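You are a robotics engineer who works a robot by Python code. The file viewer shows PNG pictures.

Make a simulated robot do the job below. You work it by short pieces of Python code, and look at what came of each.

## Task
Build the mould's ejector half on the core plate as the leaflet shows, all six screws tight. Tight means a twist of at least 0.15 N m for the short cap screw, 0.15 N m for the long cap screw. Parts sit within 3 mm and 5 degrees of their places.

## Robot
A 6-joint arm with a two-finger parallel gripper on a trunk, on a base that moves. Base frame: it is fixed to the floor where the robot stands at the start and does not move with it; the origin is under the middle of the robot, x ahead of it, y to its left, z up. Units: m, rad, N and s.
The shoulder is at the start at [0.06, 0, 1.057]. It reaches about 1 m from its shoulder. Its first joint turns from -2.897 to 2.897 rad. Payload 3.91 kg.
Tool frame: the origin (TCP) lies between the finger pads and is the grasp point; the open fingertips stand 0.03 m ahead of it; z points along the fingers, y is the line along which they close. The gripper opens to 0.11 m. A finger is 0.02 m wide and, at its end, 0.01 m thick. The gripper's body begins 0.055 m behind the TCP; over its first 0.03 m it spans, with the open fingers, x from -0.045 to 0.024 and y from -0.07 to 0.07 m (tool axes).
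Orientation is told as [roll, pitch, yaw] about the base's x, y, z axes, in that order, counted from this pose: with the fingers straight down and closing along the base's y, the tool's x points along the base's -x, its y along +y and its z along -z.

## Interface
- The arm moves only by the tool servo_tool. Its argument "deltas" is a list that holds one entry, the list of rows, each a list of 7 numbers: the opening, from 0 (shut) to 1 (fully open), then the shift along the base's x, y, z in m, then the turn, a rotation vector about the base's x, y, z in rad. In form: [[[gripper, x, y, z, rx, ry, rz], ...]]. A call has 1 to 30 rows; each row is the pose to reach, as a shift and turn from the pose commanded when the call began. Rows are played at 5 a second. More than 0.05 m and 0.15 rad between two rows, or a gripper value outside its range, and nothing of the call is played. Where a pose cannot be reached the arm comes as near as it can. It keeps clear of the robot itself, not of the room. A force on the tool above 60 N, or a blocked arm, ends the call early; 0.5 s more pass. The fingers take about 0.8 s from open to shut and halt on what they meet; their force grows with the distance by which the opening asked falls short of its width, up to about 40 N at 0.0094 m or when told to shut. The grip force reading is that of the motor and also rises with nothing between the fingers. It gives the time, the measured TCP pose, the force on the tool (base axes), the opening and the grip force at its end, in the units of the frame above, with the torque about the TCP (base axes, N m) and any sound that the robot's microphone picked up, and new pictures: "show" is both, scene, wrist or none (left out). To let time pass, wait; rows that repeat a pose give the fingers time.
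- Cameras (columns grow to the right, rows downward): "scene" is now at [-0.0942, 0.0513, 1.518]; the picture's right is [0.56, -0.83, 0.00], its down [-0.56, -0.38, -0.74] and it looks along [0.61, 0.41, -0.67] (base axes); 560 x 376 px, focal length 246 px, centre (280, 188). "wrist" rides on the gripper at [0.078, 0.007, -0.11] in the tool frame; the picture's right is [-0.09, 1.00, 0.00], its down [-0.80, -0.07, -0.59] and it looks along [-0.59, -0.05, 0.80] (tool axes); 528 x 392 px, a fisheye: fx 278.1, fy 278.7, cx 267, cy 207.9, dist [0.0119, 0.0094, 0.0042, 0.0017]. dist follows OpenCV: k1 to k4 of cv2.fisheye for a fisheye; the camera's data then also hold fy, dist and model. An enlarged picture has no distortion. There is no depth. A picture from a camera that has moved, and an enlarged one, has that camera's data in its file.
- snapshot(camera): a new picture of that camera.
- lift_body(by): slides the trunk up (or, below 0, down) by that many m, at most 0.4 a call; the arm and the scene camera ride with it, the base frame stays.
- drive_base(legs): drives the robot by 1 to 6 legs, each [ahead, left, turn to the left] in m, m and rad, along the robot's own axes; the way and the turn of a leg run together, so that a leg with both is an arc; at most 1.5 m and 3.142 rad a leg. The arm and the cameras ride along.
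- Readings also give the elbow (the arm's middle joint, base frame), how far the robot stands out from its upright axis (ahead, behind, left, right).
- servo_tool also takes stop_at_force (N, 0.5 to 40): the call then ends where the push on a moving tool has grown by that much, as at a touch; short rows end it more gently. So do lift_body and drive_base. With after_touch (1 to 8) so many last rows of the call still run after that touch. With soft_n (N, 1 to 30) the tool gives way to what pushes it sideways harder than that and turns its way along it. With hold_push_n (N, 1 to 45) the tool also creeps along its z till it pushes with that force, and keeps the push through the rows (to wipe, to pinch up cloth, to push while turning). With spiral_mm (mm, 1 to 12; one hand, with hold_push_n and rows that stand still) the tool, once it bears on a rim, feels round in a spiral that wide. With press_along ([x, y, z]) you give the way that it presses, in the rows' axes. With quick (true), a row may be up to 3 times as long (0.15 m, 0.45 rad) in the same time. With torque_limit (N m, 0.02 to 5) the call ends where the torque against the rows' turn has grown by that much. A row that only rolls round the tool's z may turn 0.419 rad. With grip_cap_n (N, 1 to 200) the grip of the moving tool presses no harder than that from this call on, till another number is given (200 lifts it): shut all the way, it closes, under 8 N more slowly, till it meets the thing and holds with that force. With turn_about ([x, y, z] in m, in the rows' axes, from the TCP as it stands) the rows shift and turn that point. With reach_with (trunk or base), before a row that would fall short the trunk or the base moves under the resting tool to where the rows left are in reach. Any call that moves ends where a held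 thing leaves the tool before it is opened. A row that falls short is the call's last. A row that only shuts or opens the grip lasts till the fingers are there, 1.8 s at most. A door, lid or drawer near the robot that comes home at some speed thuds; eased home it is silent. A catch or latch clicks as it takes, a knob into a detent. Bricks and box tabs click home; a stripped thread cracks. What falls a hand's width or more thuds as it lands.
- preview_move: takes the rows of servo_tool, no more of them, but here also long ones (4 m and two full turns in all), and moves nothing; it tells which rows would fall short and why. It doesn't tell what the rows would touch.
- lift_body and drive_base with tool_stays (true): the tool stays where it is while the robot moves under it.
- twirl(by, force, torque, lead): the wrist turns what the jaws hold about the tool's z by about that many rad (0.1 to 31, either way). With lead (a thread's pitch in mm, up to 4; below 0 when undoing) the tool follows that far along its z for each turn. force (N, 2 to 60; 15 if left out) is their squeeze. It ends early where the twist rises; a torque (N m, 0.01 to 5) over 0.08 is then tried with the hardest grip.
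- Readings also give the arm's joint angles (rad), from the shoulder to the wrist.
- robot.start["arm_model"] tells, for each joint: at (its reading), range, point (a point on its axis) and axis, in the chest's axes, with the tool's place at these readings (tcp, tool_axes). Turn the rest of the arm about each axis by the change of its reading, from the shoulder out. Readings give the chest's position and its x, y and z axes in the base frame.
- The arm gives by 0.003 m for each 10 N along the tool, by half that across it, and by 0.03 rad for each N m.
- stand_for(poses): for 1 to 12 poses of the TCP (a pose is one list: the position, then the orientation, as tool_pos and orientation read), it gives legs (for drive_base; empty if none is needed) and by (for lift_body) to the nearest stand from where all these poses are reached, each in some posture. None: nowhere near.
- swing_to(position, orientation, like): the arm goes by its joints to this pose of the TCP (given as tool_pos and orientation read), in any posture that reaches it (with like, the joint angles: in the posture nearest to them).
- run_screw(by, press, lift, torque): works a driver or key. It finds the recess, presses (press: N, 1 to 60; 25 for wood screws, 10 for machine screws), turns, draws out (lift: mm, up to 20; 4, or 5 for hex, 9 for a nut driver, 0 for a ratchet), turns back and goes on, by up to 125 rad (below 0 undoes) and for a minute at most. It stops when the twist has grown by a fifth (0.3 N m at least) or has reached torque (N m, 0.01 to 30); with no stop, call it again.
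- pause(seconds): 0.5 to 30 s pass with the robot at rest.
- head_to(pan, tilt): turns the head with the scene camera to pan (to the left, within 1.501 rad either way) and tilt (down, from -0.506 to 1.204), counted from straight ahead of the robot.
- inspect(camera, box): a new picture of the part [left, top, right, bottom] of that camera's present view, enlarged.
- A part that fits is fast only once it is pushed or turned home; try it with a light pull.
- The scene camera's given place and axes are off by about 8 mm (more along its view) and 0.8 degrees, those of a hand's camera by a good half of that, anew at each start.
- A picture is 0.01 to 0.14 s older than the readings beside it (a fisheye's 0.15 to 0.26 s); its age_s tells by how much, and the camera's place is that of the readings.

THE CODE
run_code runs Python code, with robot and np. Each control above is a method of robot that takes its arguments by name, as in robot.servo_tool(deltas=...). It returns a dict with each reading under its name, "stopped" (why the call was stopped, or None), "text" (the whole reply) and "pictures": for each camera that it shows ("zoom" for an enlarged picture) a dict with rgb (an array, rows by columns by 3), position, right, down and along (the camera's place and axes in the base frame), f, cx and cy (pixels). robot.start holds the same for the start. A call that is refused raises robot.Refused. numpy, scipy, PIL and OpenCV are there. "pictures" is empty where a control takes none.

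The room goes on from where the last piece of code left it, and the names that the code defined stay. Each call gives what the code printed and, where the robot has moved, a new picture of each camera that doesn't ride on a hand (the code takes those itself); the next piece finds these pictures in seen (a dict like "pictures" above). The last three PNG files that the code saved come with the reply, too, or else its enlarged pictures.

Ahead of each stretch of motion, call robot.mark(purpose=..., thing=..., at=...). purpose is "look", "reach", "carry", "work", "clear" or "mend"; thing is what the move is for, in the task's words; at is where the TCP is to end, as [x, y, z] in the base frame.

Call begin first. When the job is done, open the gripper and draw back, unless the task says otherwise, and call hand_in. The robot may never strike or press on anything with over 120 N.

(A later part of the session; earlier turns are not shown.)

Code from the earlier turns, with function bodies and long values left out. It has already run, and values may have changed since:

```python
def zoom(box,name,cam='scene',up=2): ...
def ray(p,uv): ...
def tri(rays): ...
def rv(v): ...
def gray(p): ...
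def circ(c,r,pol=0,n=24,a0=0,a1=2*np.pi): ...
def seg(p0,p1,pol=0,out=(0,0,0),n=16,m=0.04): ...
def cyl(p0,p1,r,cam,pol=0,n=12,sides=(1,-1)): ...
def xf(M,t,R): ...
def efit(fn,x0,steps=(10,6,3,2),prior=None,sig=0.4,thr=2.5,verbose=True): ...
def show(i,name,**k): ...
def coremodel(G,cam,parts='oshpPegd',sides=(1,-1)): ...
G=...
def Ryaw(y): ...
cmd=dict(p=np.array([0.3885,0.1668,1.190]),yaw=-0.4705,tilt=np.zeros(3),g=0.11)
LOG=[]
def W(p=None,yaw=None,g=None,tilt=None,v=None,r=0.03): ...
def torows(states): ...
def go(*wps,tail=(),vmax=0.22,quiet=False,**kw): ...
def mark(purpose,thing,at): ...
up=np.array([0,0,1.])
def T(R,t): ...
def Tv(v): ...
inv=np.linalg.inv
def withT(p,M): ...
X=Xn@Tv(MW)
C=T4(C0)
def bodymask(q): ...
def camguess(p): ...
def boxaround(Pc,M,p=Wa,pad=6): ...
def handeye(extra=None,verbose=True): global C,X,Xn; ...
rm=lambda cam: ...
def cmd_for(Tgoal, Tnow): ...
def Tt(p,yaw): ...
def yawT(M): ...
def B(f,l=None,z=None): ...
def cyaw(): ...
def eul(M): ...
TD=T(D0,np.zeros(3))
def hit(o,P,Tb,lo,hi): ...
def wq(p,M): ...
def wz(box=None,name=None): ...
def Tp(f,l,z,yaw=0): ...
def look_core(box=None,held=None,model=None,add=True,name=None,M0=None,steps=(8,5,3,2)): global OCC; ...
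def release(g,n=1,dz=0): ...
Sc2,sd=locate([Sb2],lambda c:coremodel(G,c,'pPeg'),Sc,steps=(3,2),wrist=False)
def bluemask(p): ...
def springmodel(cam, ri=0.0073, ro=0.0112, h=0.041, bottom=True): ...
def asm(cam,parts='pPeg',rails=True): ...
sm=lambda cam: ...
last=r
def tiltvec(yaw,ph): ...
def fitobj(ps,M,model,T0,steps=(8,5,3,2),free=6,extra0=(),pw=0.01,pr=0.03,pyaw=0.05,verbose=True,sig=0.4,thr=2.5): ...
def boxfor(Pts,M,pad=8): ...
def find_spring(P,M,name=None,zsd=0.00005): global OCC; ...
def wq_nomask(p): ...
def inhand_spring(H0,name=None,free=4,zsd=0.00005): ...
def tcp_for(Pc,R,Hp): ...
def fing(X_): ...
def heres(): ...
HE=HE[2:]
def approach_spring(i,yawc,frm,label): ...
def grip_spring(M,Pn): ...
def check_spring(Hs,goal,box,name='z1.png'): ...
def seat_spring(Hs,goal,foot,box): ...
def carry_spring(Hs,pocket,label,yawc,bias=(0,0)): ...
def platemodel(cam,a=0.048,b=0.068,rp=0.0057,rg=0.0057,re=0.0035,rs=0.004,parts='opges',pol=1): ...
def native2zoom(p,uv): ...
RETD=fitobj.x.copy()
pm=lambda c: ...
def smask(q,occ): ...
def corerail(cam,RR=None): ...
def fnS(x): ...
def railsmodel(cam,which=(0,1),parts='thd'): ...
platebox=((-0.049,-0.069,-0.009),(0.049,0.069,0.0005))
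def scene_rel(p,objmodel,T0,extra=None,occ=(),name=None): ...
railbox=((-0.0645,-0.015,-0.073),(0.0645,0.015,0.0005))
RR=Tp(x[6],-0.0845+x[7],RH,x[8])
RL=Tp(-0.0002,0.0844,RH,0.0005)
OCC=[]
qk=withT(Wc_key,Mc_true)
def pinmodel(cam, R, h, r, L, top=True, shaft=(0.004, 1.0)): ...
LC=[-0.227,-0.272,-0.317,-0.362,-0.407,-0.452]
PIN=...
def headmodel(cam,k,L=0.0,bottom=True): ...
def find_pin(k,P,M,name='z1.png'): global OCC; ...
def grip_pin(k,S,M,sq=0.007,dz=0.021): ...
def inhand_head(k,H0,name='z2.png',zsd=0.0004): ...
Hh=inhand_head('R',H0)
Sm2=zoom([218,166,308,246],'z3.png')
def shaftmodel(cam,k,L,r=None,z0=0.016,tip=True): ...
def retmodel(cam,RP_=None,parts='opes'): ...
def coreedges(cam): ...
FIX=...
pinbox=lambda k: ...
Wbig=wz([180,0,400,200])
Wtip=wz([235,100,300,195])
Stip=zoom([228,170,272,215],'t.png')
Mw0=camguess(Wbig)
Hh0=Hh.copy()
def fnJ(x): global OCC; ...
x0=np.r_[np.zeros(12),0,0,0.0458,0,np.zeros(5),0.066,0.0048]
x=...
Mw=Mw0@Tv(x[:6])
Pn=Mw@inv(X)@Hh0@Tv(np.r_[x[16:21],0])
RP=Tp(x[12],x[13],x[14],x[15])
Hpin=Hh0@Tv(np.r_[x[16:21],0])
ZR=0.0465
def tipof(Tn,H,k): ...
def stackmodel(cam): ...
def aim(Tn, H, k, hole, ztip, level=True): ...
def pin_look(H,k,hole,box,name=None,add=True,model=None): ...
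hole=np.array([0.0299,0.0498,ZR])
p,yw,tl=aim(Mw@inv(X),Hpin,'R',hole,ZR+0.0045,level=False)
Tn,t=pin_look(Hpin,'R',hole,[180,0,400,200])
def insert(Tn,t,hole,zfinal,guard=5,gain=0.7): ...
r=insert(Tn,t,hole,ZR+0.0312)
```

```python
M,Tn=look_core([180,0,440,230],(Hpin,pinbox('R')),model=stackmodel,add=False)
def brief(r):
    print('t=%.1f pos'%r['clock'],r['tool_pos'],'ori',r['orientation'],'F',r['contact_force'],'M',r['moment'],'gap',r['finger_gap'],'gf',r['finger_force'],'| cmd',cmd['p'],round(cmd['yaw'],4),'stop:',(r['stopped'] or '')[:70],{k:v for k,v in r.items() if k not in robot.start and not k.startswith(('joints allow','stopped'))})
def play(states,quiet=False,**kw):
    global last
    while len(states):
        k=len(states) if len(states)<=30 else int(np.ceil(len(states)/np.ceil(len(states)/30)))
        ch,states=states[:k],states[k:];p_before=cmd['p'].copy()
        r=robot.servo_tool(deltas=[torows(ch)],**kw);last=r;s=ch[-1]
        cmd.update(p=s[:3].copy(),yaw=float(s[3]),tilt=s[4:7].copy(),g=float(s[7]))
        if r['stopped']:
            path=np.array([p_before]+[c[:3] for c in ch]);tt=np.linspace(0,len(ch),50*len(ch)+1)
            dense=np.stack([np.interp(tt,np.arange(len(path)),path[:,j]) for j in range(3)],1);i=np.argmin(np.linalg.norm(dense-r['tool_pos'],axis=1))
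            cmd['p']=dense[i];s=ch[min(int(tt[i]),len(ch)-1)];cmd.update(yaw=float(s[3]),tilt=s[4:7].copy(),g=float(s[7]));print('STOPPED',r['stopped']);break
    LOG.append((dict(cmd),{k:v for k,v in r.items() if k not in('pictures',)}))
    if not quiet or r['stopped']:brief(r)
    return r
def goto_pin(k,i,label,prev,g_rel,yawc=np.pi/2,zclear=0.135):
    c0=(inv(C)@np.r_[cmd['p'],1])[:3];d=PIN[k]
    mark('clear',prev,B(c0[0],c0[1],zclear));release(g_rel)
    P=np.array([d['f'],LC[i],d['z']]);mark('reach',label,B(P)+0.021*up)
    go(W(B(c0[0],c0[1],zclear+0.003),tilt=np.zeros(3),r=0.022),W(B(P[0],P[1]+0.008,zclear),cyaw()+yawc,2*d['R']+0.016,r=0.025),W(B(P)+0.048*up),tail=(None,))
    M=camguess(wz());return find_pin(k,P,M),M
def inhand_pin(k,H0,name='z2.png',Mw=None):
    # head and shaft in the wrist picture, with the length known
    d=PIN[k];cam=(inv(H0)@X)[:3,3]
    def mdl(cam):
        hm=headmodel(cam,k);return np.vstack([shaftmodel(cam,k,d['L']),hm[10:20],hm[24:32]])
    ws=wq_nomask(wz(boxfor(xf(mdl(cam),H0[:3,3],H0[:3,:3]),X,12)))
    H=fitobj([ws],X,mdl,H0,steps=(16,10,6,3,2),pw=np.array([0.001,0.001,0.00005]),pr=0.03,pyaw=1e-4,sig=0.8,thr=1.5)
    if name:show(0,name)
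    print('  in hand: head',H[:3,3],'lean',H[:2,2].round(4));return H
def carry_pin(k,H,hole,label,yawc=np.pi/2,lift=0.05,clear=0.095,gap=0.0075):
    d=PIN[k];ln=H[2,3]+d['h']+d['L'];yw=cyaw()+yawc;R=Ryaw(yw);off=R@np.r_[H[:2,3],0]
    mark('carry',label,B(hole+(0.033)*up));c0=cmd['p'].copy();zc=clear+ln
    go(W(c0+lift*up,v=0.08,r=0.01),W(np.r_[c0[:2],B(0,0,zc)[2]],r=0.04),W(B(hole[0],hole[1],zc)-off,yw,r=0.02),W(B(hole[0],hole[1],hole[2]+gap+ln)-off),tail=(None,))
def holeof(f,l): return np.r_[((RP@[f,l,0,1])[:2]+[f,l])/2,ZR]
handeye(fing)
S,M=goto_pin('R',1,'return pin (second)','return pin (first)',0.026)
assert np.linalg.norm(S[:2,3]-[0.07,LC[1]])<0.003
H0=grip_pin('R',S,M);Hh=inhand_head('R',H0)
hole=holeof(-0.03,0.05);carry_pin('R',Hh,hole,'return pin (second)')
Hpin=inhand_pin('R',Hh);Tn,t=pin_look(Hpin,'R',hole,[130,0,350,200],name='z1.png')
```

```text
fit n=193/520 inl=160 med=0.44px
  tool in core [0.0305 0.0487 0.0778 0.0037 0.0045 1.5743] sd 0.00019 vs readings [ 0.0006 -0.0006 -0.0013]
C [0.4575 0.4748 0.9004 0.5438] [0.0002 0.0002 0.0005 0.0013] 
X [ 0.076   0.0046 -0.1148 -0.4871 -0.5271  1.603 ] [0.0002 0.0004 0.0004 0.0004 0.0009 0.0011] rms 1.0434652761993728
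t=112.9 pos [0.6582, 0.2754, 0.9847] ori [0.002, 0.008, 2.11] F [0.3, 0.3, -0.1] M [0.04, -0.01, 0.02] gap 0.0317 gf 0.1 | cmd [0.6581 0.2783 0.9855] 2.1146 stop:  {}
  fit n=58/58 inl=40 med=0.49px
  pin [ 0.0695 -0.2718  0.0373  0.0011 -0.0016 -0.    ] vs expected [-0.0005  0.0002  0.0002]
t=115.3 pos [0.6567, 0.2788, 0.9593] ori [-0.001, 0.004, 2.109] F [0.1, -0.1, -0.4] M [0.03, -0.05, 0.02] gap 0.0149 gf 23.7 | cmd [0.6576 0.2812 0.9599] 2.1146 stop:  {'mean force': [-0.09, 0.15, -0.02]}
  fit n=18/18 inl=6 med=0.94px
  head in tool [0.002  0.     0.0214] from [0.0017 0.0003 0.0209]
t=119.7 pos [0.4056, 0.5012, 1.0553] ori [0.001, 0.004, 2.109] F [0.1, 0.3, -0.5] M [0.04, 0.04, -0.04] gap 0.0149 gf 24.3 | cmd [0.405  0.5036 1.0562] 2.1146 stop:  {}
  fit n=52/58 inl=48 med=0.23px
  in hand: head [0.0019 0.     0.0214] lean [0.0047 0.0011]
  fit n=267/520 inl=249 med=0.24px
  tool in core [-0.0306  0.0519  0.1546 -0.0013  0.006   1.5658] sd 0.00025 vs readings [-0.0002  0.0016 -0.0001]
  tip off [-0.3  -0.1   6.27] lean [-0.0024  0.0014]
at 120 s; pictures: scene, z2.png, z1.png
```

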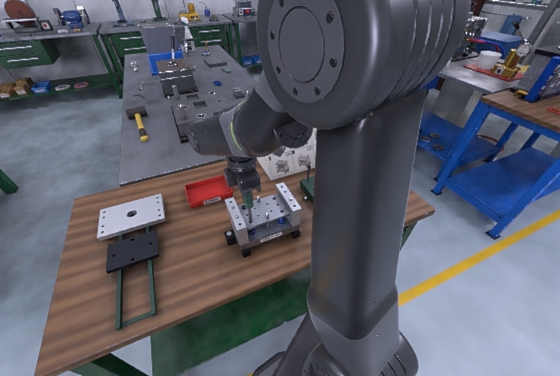

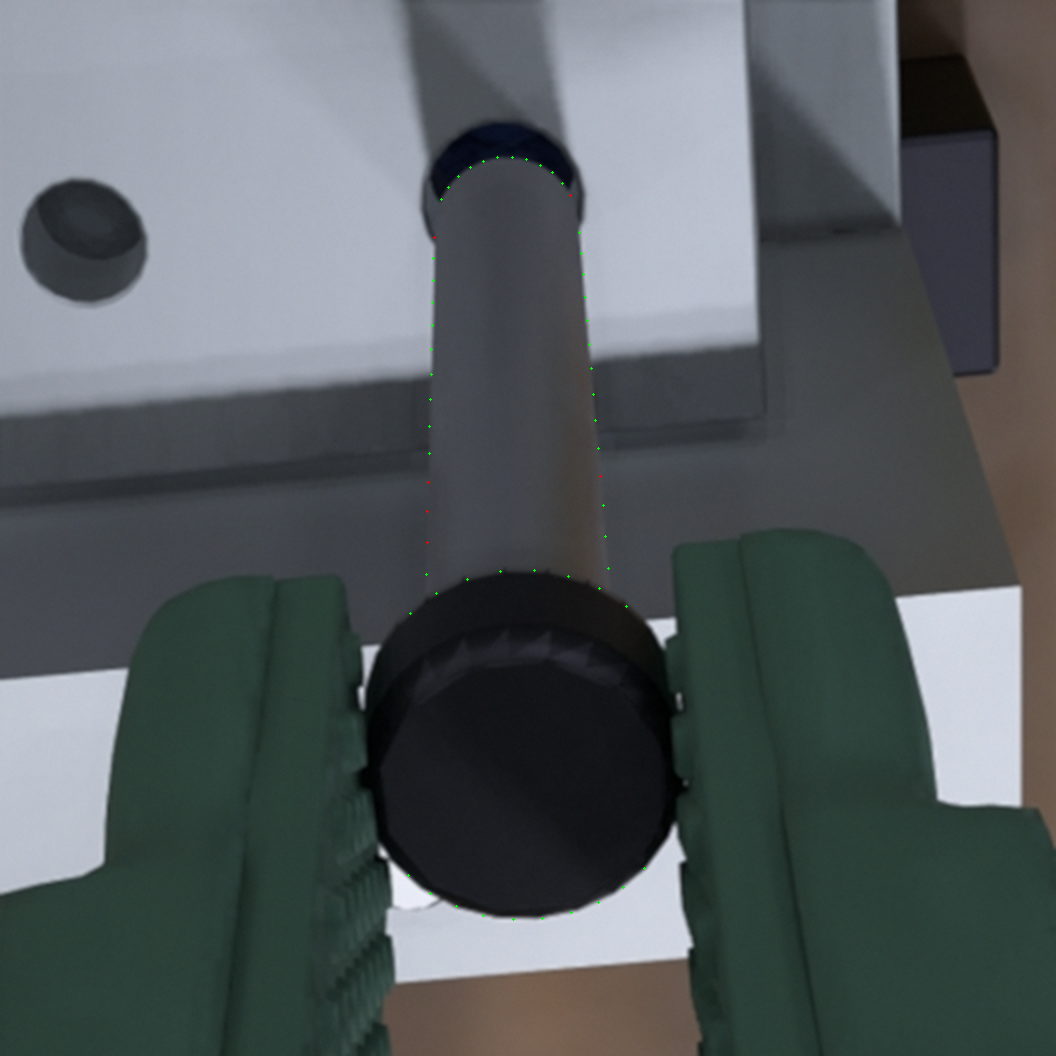

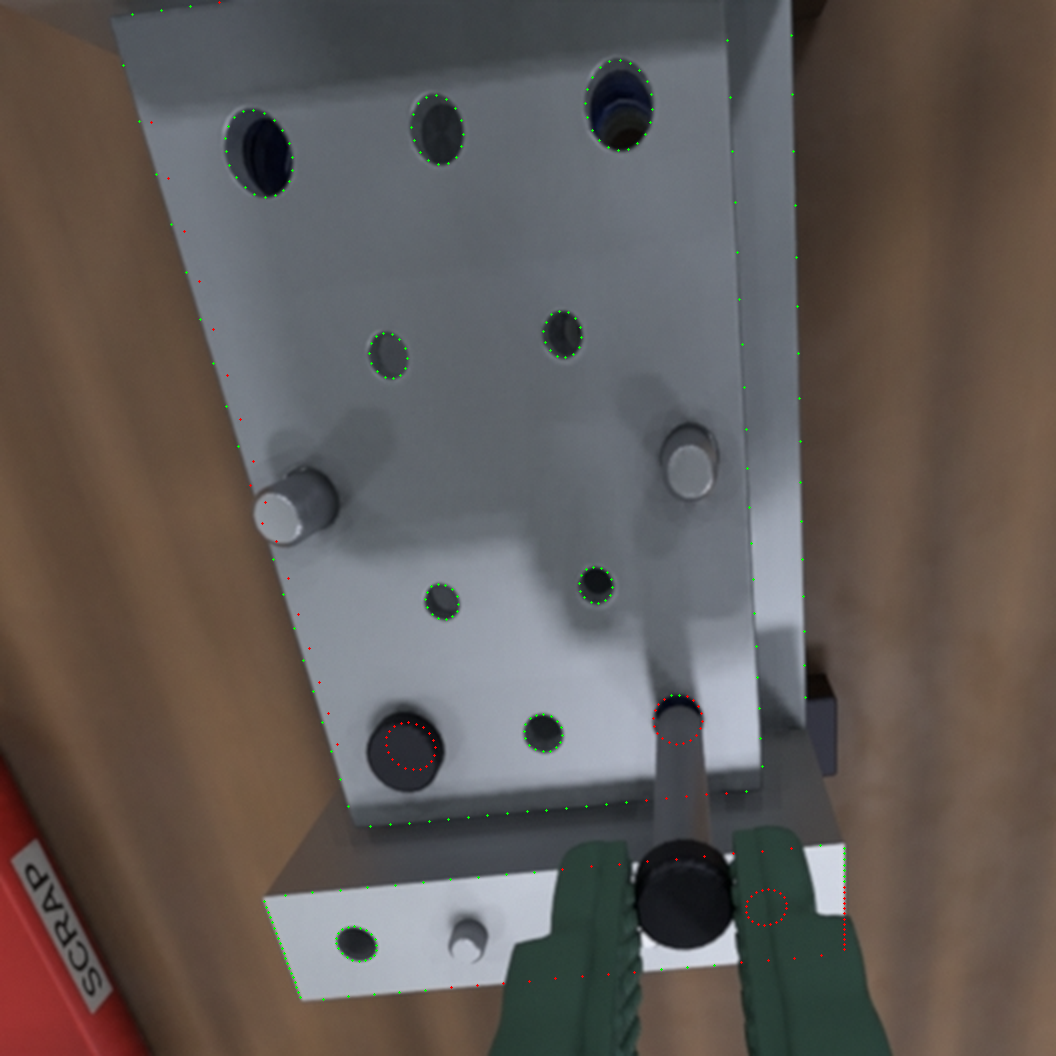

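```python
def headbox(k): R=PIN[k]['R']+0.0005;return ((-R,-R,-0.0085),(R,R,0))
def done_pin(k,hole):
    FIX.append((Tp(hole[0],hole[1],ZR+0.008),)+headbox(k))
    z=(inv(C)@np.r_[last['tool_pos'],1])[2];print('  tool z over plate',round(z-ZR,4));return z-ZR<0.0362
FIX.append((Tp(0.03,0.05,ZR+0.008),)+headbox('R'))
r=insert(Tn,t,hole,ZR+0.033);assert done_pin('R',hole)
S,M=goto_pin('R',2,'return pin (third)','return pin (second)',0.026)
assert np.linalg.norm(S[:2,3]-[0.07,LC[2]])<0.003
H0=grip_pin('R',S,M);Hh=inhand_head('R',H0)
hole=holeof(0.03,-0.05);carry_pin('R',Hh,hole,'return pin (third)')
Hpin=inhand_pin('R',Hh);Tn,t=pin_look(Hpin,'R',hole,[195,30,410,240],name='z1.png')
```

```text
t=123.3 pos [0.4059, 0.5023, 0.9817] ori [-0.001, 0.004, 2.109] F [-1.0, 1.0, -1.7] M [0.06, 0.02, 0.0] gap 0.0149 gf 24.0 | cmd [0.4051 0.5037 0.9812] 2.1146 stop:  {}
  tool z over plate 0.0348
t=128.1 pos [0.6815, 0.2398, 0.9846] ori [0.001, 0.002, 2.111] F [0.0, -0.2, -1.0] M [-0.01, 0.01, 0.03] gap 0.0317 gf 0.1 | cmd [0.6814 0.2397 0.9855] 2.1146 stop:  {}
  fit n=58/58 inl=44 med=0.45px
  pin [ 0.07   -0.3167  0.0371  0.0112 -0.0019 -0.    ] vs expected [0.     0.0003 0.    ]
t=130.2 pos [0.6825, 0.2379, 0.9601] ori [0.001, 0.002, 2.111] F [-0.5, 0.1, 0.5] M [0.04, 0.0, 0.0] gap 0.0152 gf 23.4 | cmd [0.6818 0.2396 0.9593] 2.1146 stop:  {'mean force': [0.46, -0.05, 0.22]}
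  fit n=17/18 inl=10 med=0.49px
  head in tool [-0.0009 -0.      0.0221] from [-0.0021 -0.0003  0.0221]
t=133.6 pos [0.5104, 0.4458, 1.0557] ori [0.001, 0.004, 2.111] F [0.9, 0.2, -0.4] M [-0.04, 0.01, 0.04] gap 0.0152 gf 23.3 | cmd [0.5095 0.4465 1.0569] 2.1146 stop:  {}
  fit n=58/58 inl=55 med=0.13px
  in hand: head [-0.0009  0.      0.0221] lean [0.008  0.0081]
  fit n=193/520 inl=184 med=0.10px
  tool in core [ 0.0288 -0.0508  0.1559 -0.0008  0.0042  1.5688] sd 0.00023 vs readings [-0.0011  0.0005  0.0005]
  tip off [-0.42  0.42  6.92] lean [-0.0089 -0.0038]
at 134 s; pictures: scene, z2.png, z1.png
```

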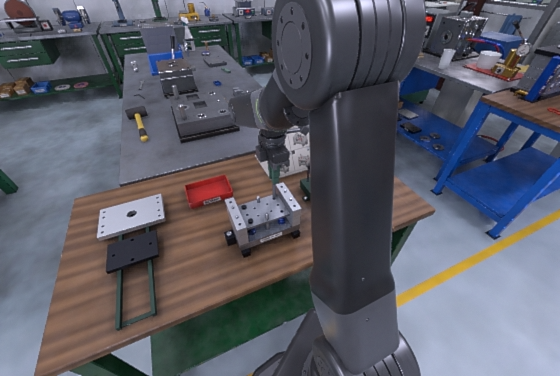

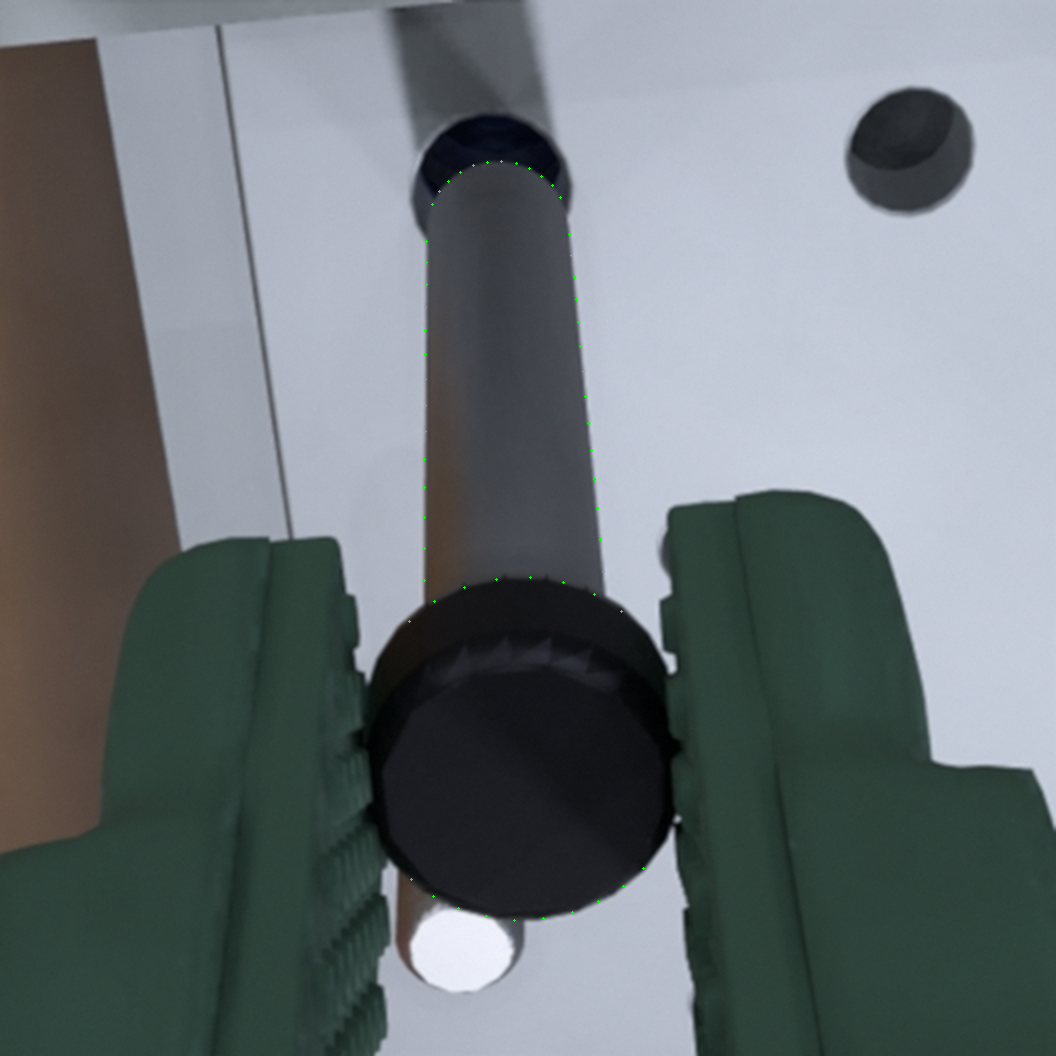

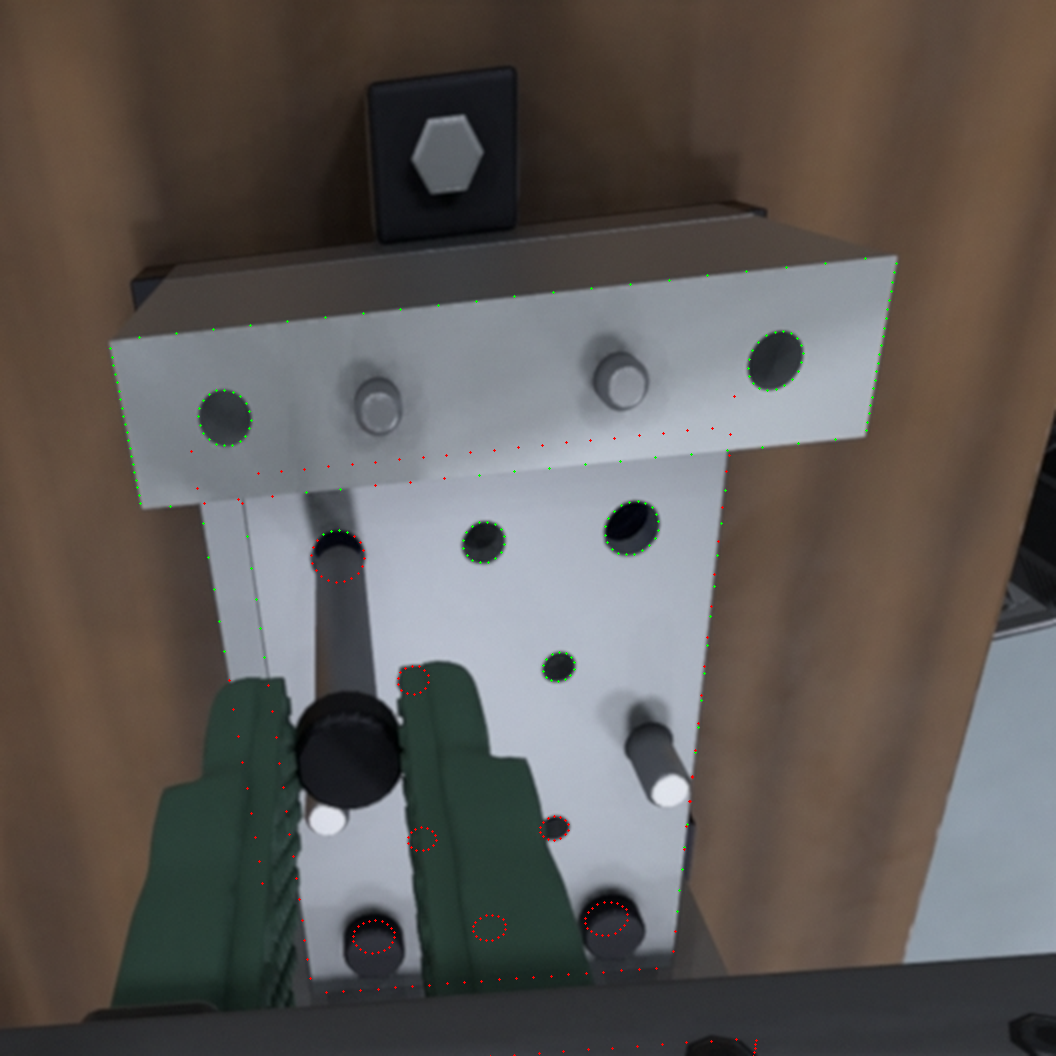

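```python
def insert(Tn,t,hole,zfinal,H=None,guard=5,gain=0.8):
    Rc=C[:3,:3];d=Rc@np.r_[(hole-t)[:2]*gain,0];dz=Tn[2,3]-zfinal;p=cmd['p']+d;gap=t[2]-hole[2]
    d2=Rc@np.r_[(hole-(Tn@H)[:3,3])[:2]*gain,0];p2=cmd['p']+d2
    w=[W(p-0.002*up,r=0),W(p-(gap+0.006)*up,r=0)]
    if dz>gap+0.05:w.append(W(p2-(gap+0.042)*up,r=0))
    return go(*w,W(p2-dz*up),vmax=0.0245,stop_at_force=guard)
r=insert(Tn,t,hole,ZR+0.033,Hpin);assert done_pin('R',hole)
S,M=goto_pin('R',3,'return pin (fourth)','return pin (third)',0.026)
assert np.linalg.norm(S[:2,3]-[0.07,LC[3]])<0.003
Wk2=wz([130,0,330,120],'z3.png');Mk2=M.copy()
```

```text
t=137.2 pos [0.5097, 0.4449, 0.9807] ori [-0.001, 0.002, 2.111] F [-0.1, 1.4, -0.5] M [0.08, -0.04, -0.02] gap 0.0152 gf 23.3 | cmd [0.5103 0.4469 0.9805] 2.1146 stop:  {}
  tool z over plate 0.0338
t=141.1 pos [0.7039, 0.199, 0.9851] ori [-0.003, 0.009, 2.112] F [0.4, 0.9, 0.2] M [0.0, 0.0, -0.01] gap 0.0319 gf 0.0 | cmd [0.7047 0.2012 0.9855] 2.1146 stop:  {}
  fit n=55/58 inl=41 med=0.49px
  pin [ 0.0693 -0.3625  0.0372  0.003  -0.0026 -0.    ] vs expected [-0.0007 -0.0005  0.0001]
at 141 s; pictures: scene, z1.png, z3.png
```

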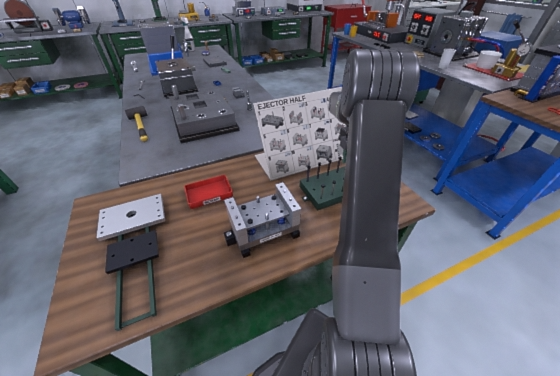

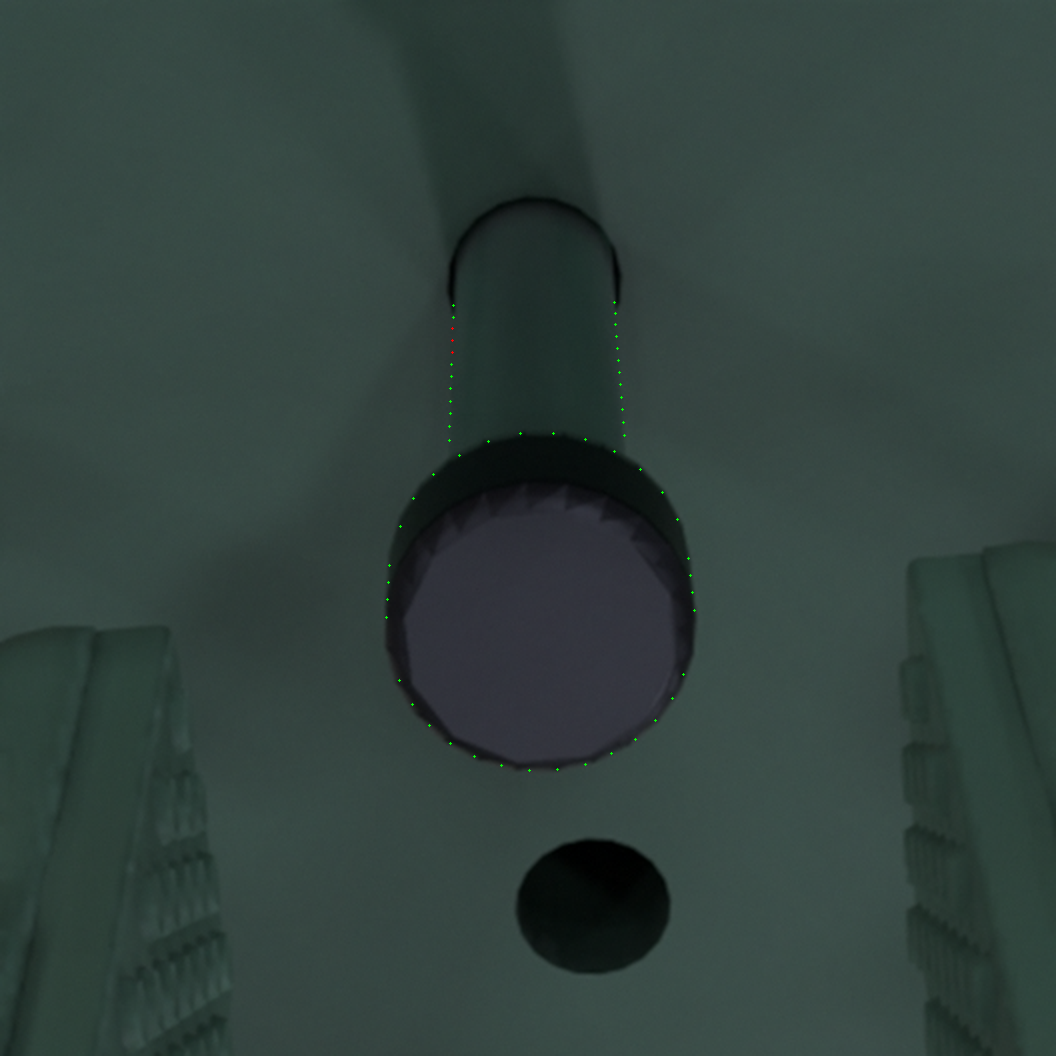

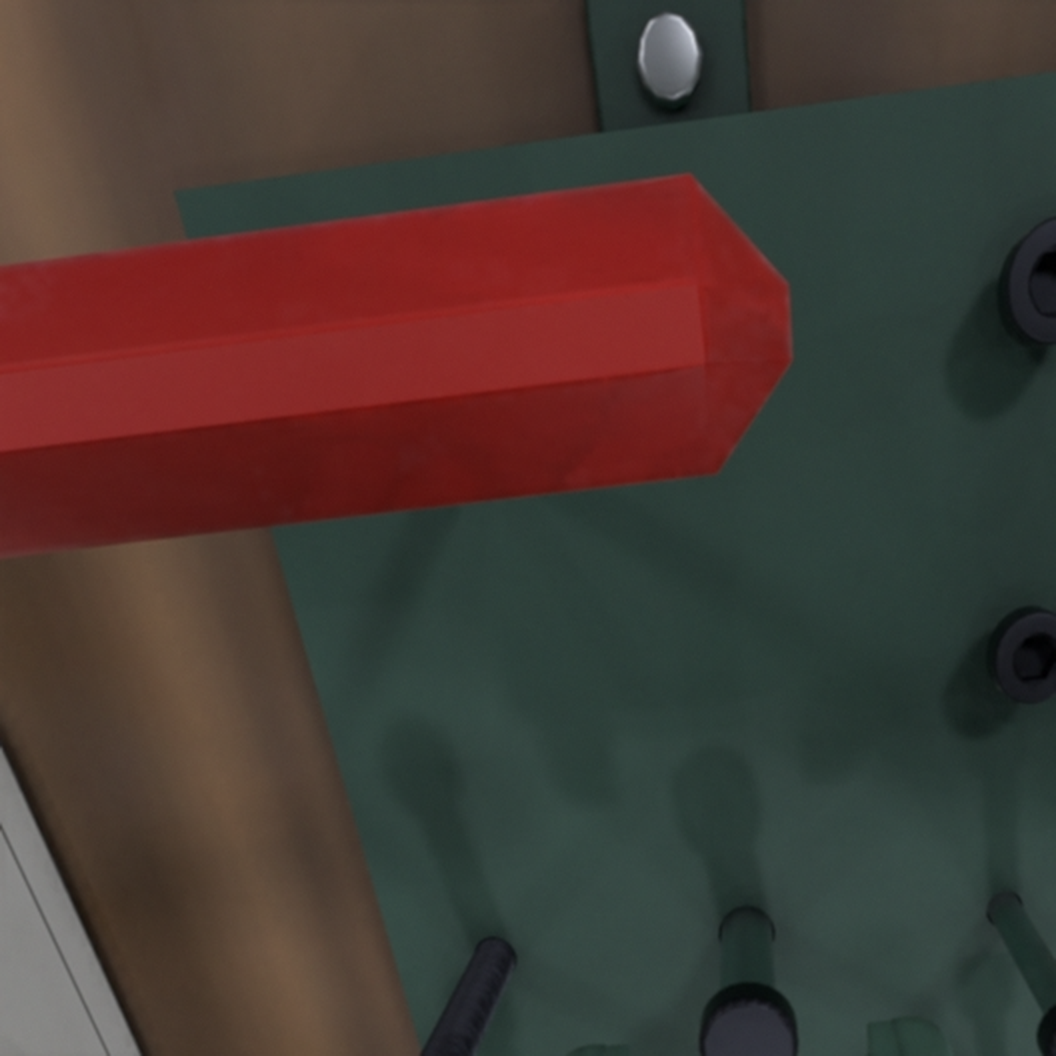

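```python
q2=withT(Wk2,Mk2)
for a,b in (((705,365),(712,853)),((696,281),(686,895)),((719,472),(693,745))):
    print(tri([ray(q2,np.array(a)/2),ray(qk,np.array(b)/2)]))
print('camera',Mk2[:3,3])
Wk3=wz([20,0,250,100],'z1.png')
```

```text
(array([ 0.0652, -0.4427,  0.1053]), [6.191077743672484e-05, 6.19107774366931e-05])
(array([ 0.0654, -0.4466,  0.1054]), [0.0003096064705991089, 0.0003096064705990065])
(array([ 0.0651, -0.4367,  0.0998]), [0.00021486463471476376, 0.00021486463471490647])
camera [ 0.0634 -0.4377  0.2001]
at 141 s; pictures: z1.png
```

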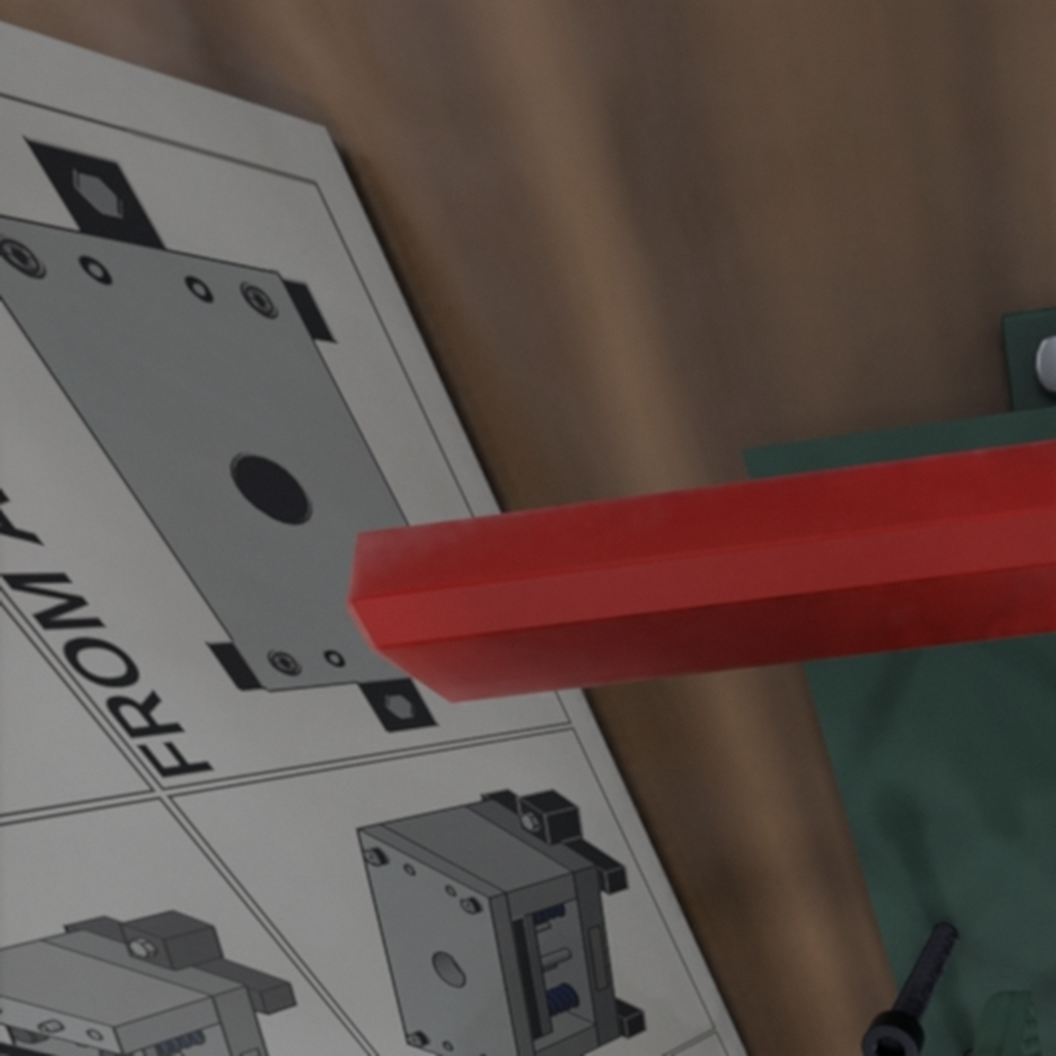

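```python
H0=grip_pin('R',S,M);Hh=inhand_head('R',H0)
hole=holeof(-0.03,-0.05);carry_pin('R',Hh,hole,'return pin (fourth)')
Hpin=inhand_pin('R',Hh);Tn,t=pin_look(Hpin,'R',hole,[115,30,340,240],name='z1.png')
```

```text
t=143.0 pos [0.7062, 0.2013, 0.9585] ori [0.004, 0.006, 2.113] F [-0.8, -0.9, -0.8] M [-0.02, 0.0, 0.0] gap 0.0147 gf 23.8 | cmd [0.7052 0.2018 0.959 ] 2.1146 stop:  {'mean force': [-0.28, -0.17, 0.11]}
  fit n=18/18 inl=9 med=0.78px
  head in tool [-0.0011  0.      0.0211] from [-0.0005  0.0013  0.0208]
t=147.2 pos [0.4565, 0.4134, 1.0553] ori [-0.001, 0.002, 2.111] F [0.5, 0.6, -0.6] M [0.02, -0.01, 0.03] gap 0.0147 gf 24.2 | cmd [0.4582 0.4154 1.056 ] 2.1146 stop:  {}
  fit n=58/58 inl=52 med=0.30px
  in hand: head [-0.0011  0.      0.0212] lean [0.0052 0.0104]
  fit n=172/520 inl=172 med=0.08px
  tool in core [-0.0323 -0.0506  0.1538 -0.0027  0.0022  1.569 ] sd 0.00028 vs readings [-0.0001  0.0008 -0.0015]
  tip off [-1.13  0.81  5.73] lean [-0.0131 -0.003 ]
at 147 s; pictures: scene, z2.png, z1.png
```

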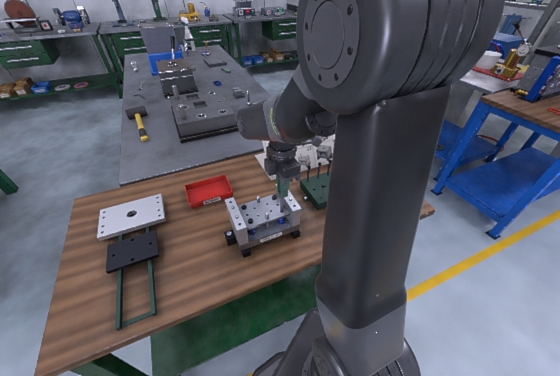

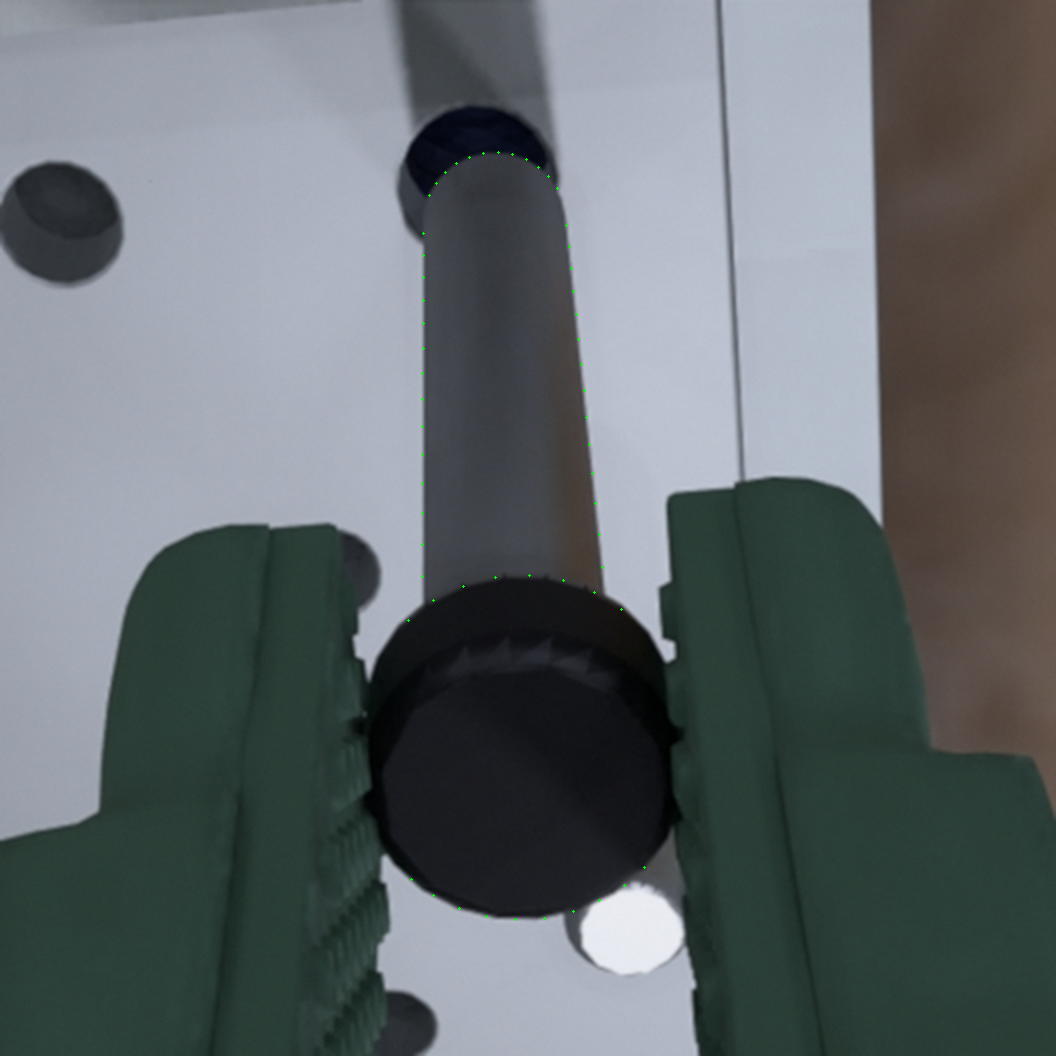

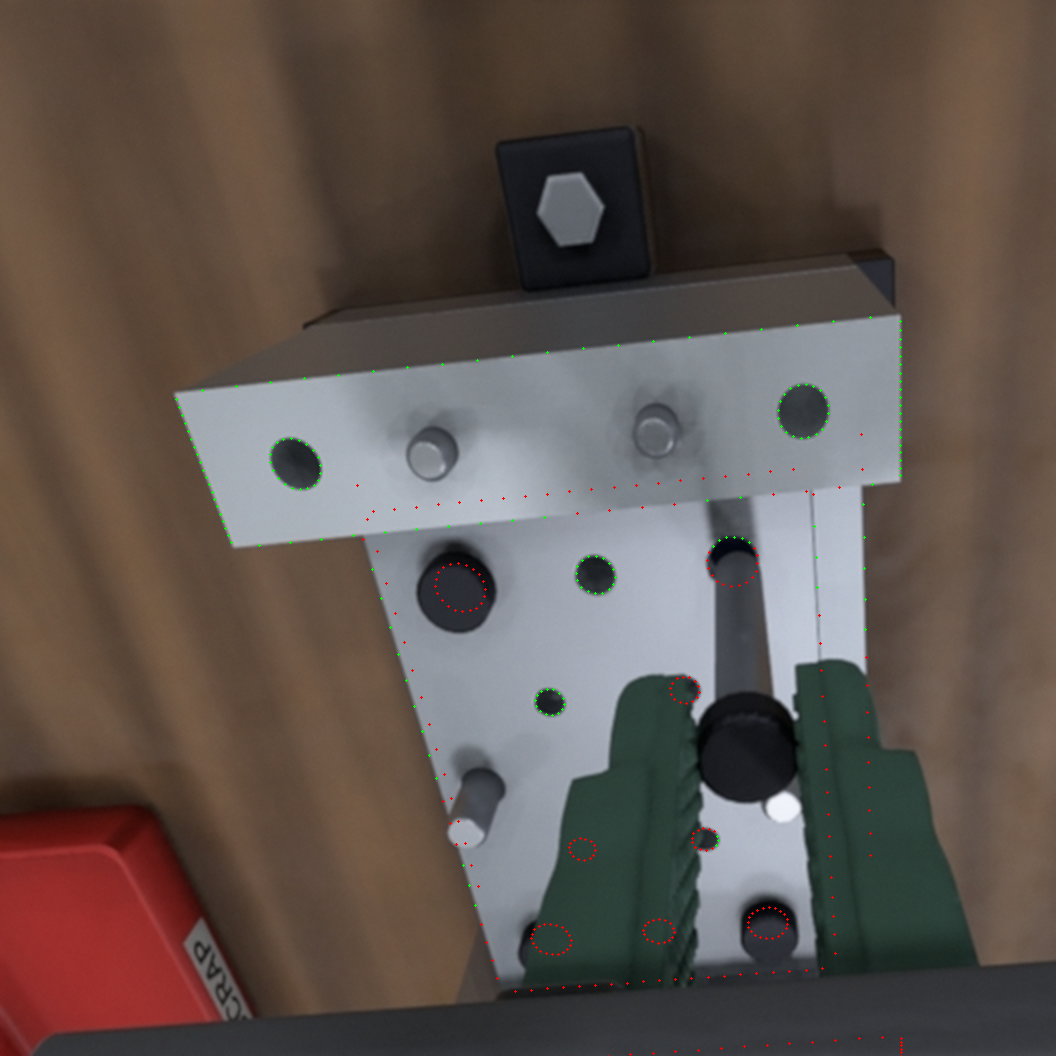

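```python
r=insert(Tn,t,hole,ZR+0.033,Hpin);assert done_pin('R',hole)
PIN['E'].update(L=0.0845)
S,M=goto_pin('E',0,'ejector pin (first)','return pin (fourth)',0.026)
assert np.linalg.norm(S[:2,3]-[0.02,LC[0]])<0.003
H0=grip_pin('E',S,M);Hh=inhand_head('E',H0)
hole=holeof(0.016,0.021);carry_pin('E',Hh,hole,'ejector pin (first)',gap=0.009)
Hpin=inhand_pin('E',Hh);Tn,t=pin_look(Hpin,'E',hole,[170,0,380,190],name='z1.png')
Stip=zoom([236,165,280,222],'z3.png')
```

```text
STOPPED stopped in row 14: the force on the tool changed by as much as was asked; the commanded pose now lies on the row's line, as far along as the tool got
t=150.6 pos [0.46, 0.4152, 0.9981] ori [0.0, 0.002, 2.111] F [-2.2, 0.7, -0.9] M [0.0, 0.08, 0.01] gap 0.0147 gf 24.1 | cmd [0.46   0.4159 0.9981] 2.1146 stop: stopped in row 14: the force on the tool changed by as much as was ask {}
  tool z over plate 0.0512
Traceback (most recent call last):
  File "code66", line 2, in <module>
    r=insert(Tn,t,hole,ZR+0.033,Hpin);assert done_pin('R',hole)
                                             ~~~~~~~~^^^^^^^^^^
AssertionError
at 151 s; pictures: scene
```

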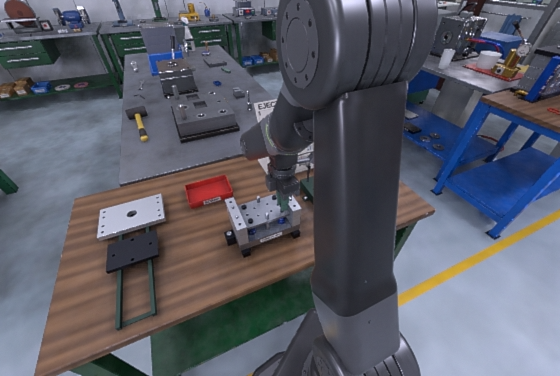

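```python
FIX.pop()
Tn,t=pin_look(Hpin,'R',hole,[60,20,350,240],name='z1.png',add=False)
Hh2=inhand_head('R',Hpin,zsd=0.0001)
print('head',(Tn@Hh2)[:3,3]-hole,'tip by old lean',t)
Stip=zoom([258,195,302,240],'z3.png')
```

```text
fit n=142/520 inl=142 med=0.07px
  tool in core [-0.0291 -0.0531  0.0966 -0.0001  0.0036  1.5702] sd 0.00024 vs readings [ 0.0003 -0.0007 -0.0013]
  tip off [  1.81  -1.83 -51.45] lean [-0.0105 -0.0016]
  fit n=18/18 inl=12 med=0.32px
  head in tool [-0.0012  0.      0.0212] from [-0.0011  0.      0.0212]
head [ 0.001  -0.0019  0.0289] tip by old lean [-0.0283 -0.052  -0.005 ]
at 151 s; pictures: z1.png, z2.png, z3.png
```

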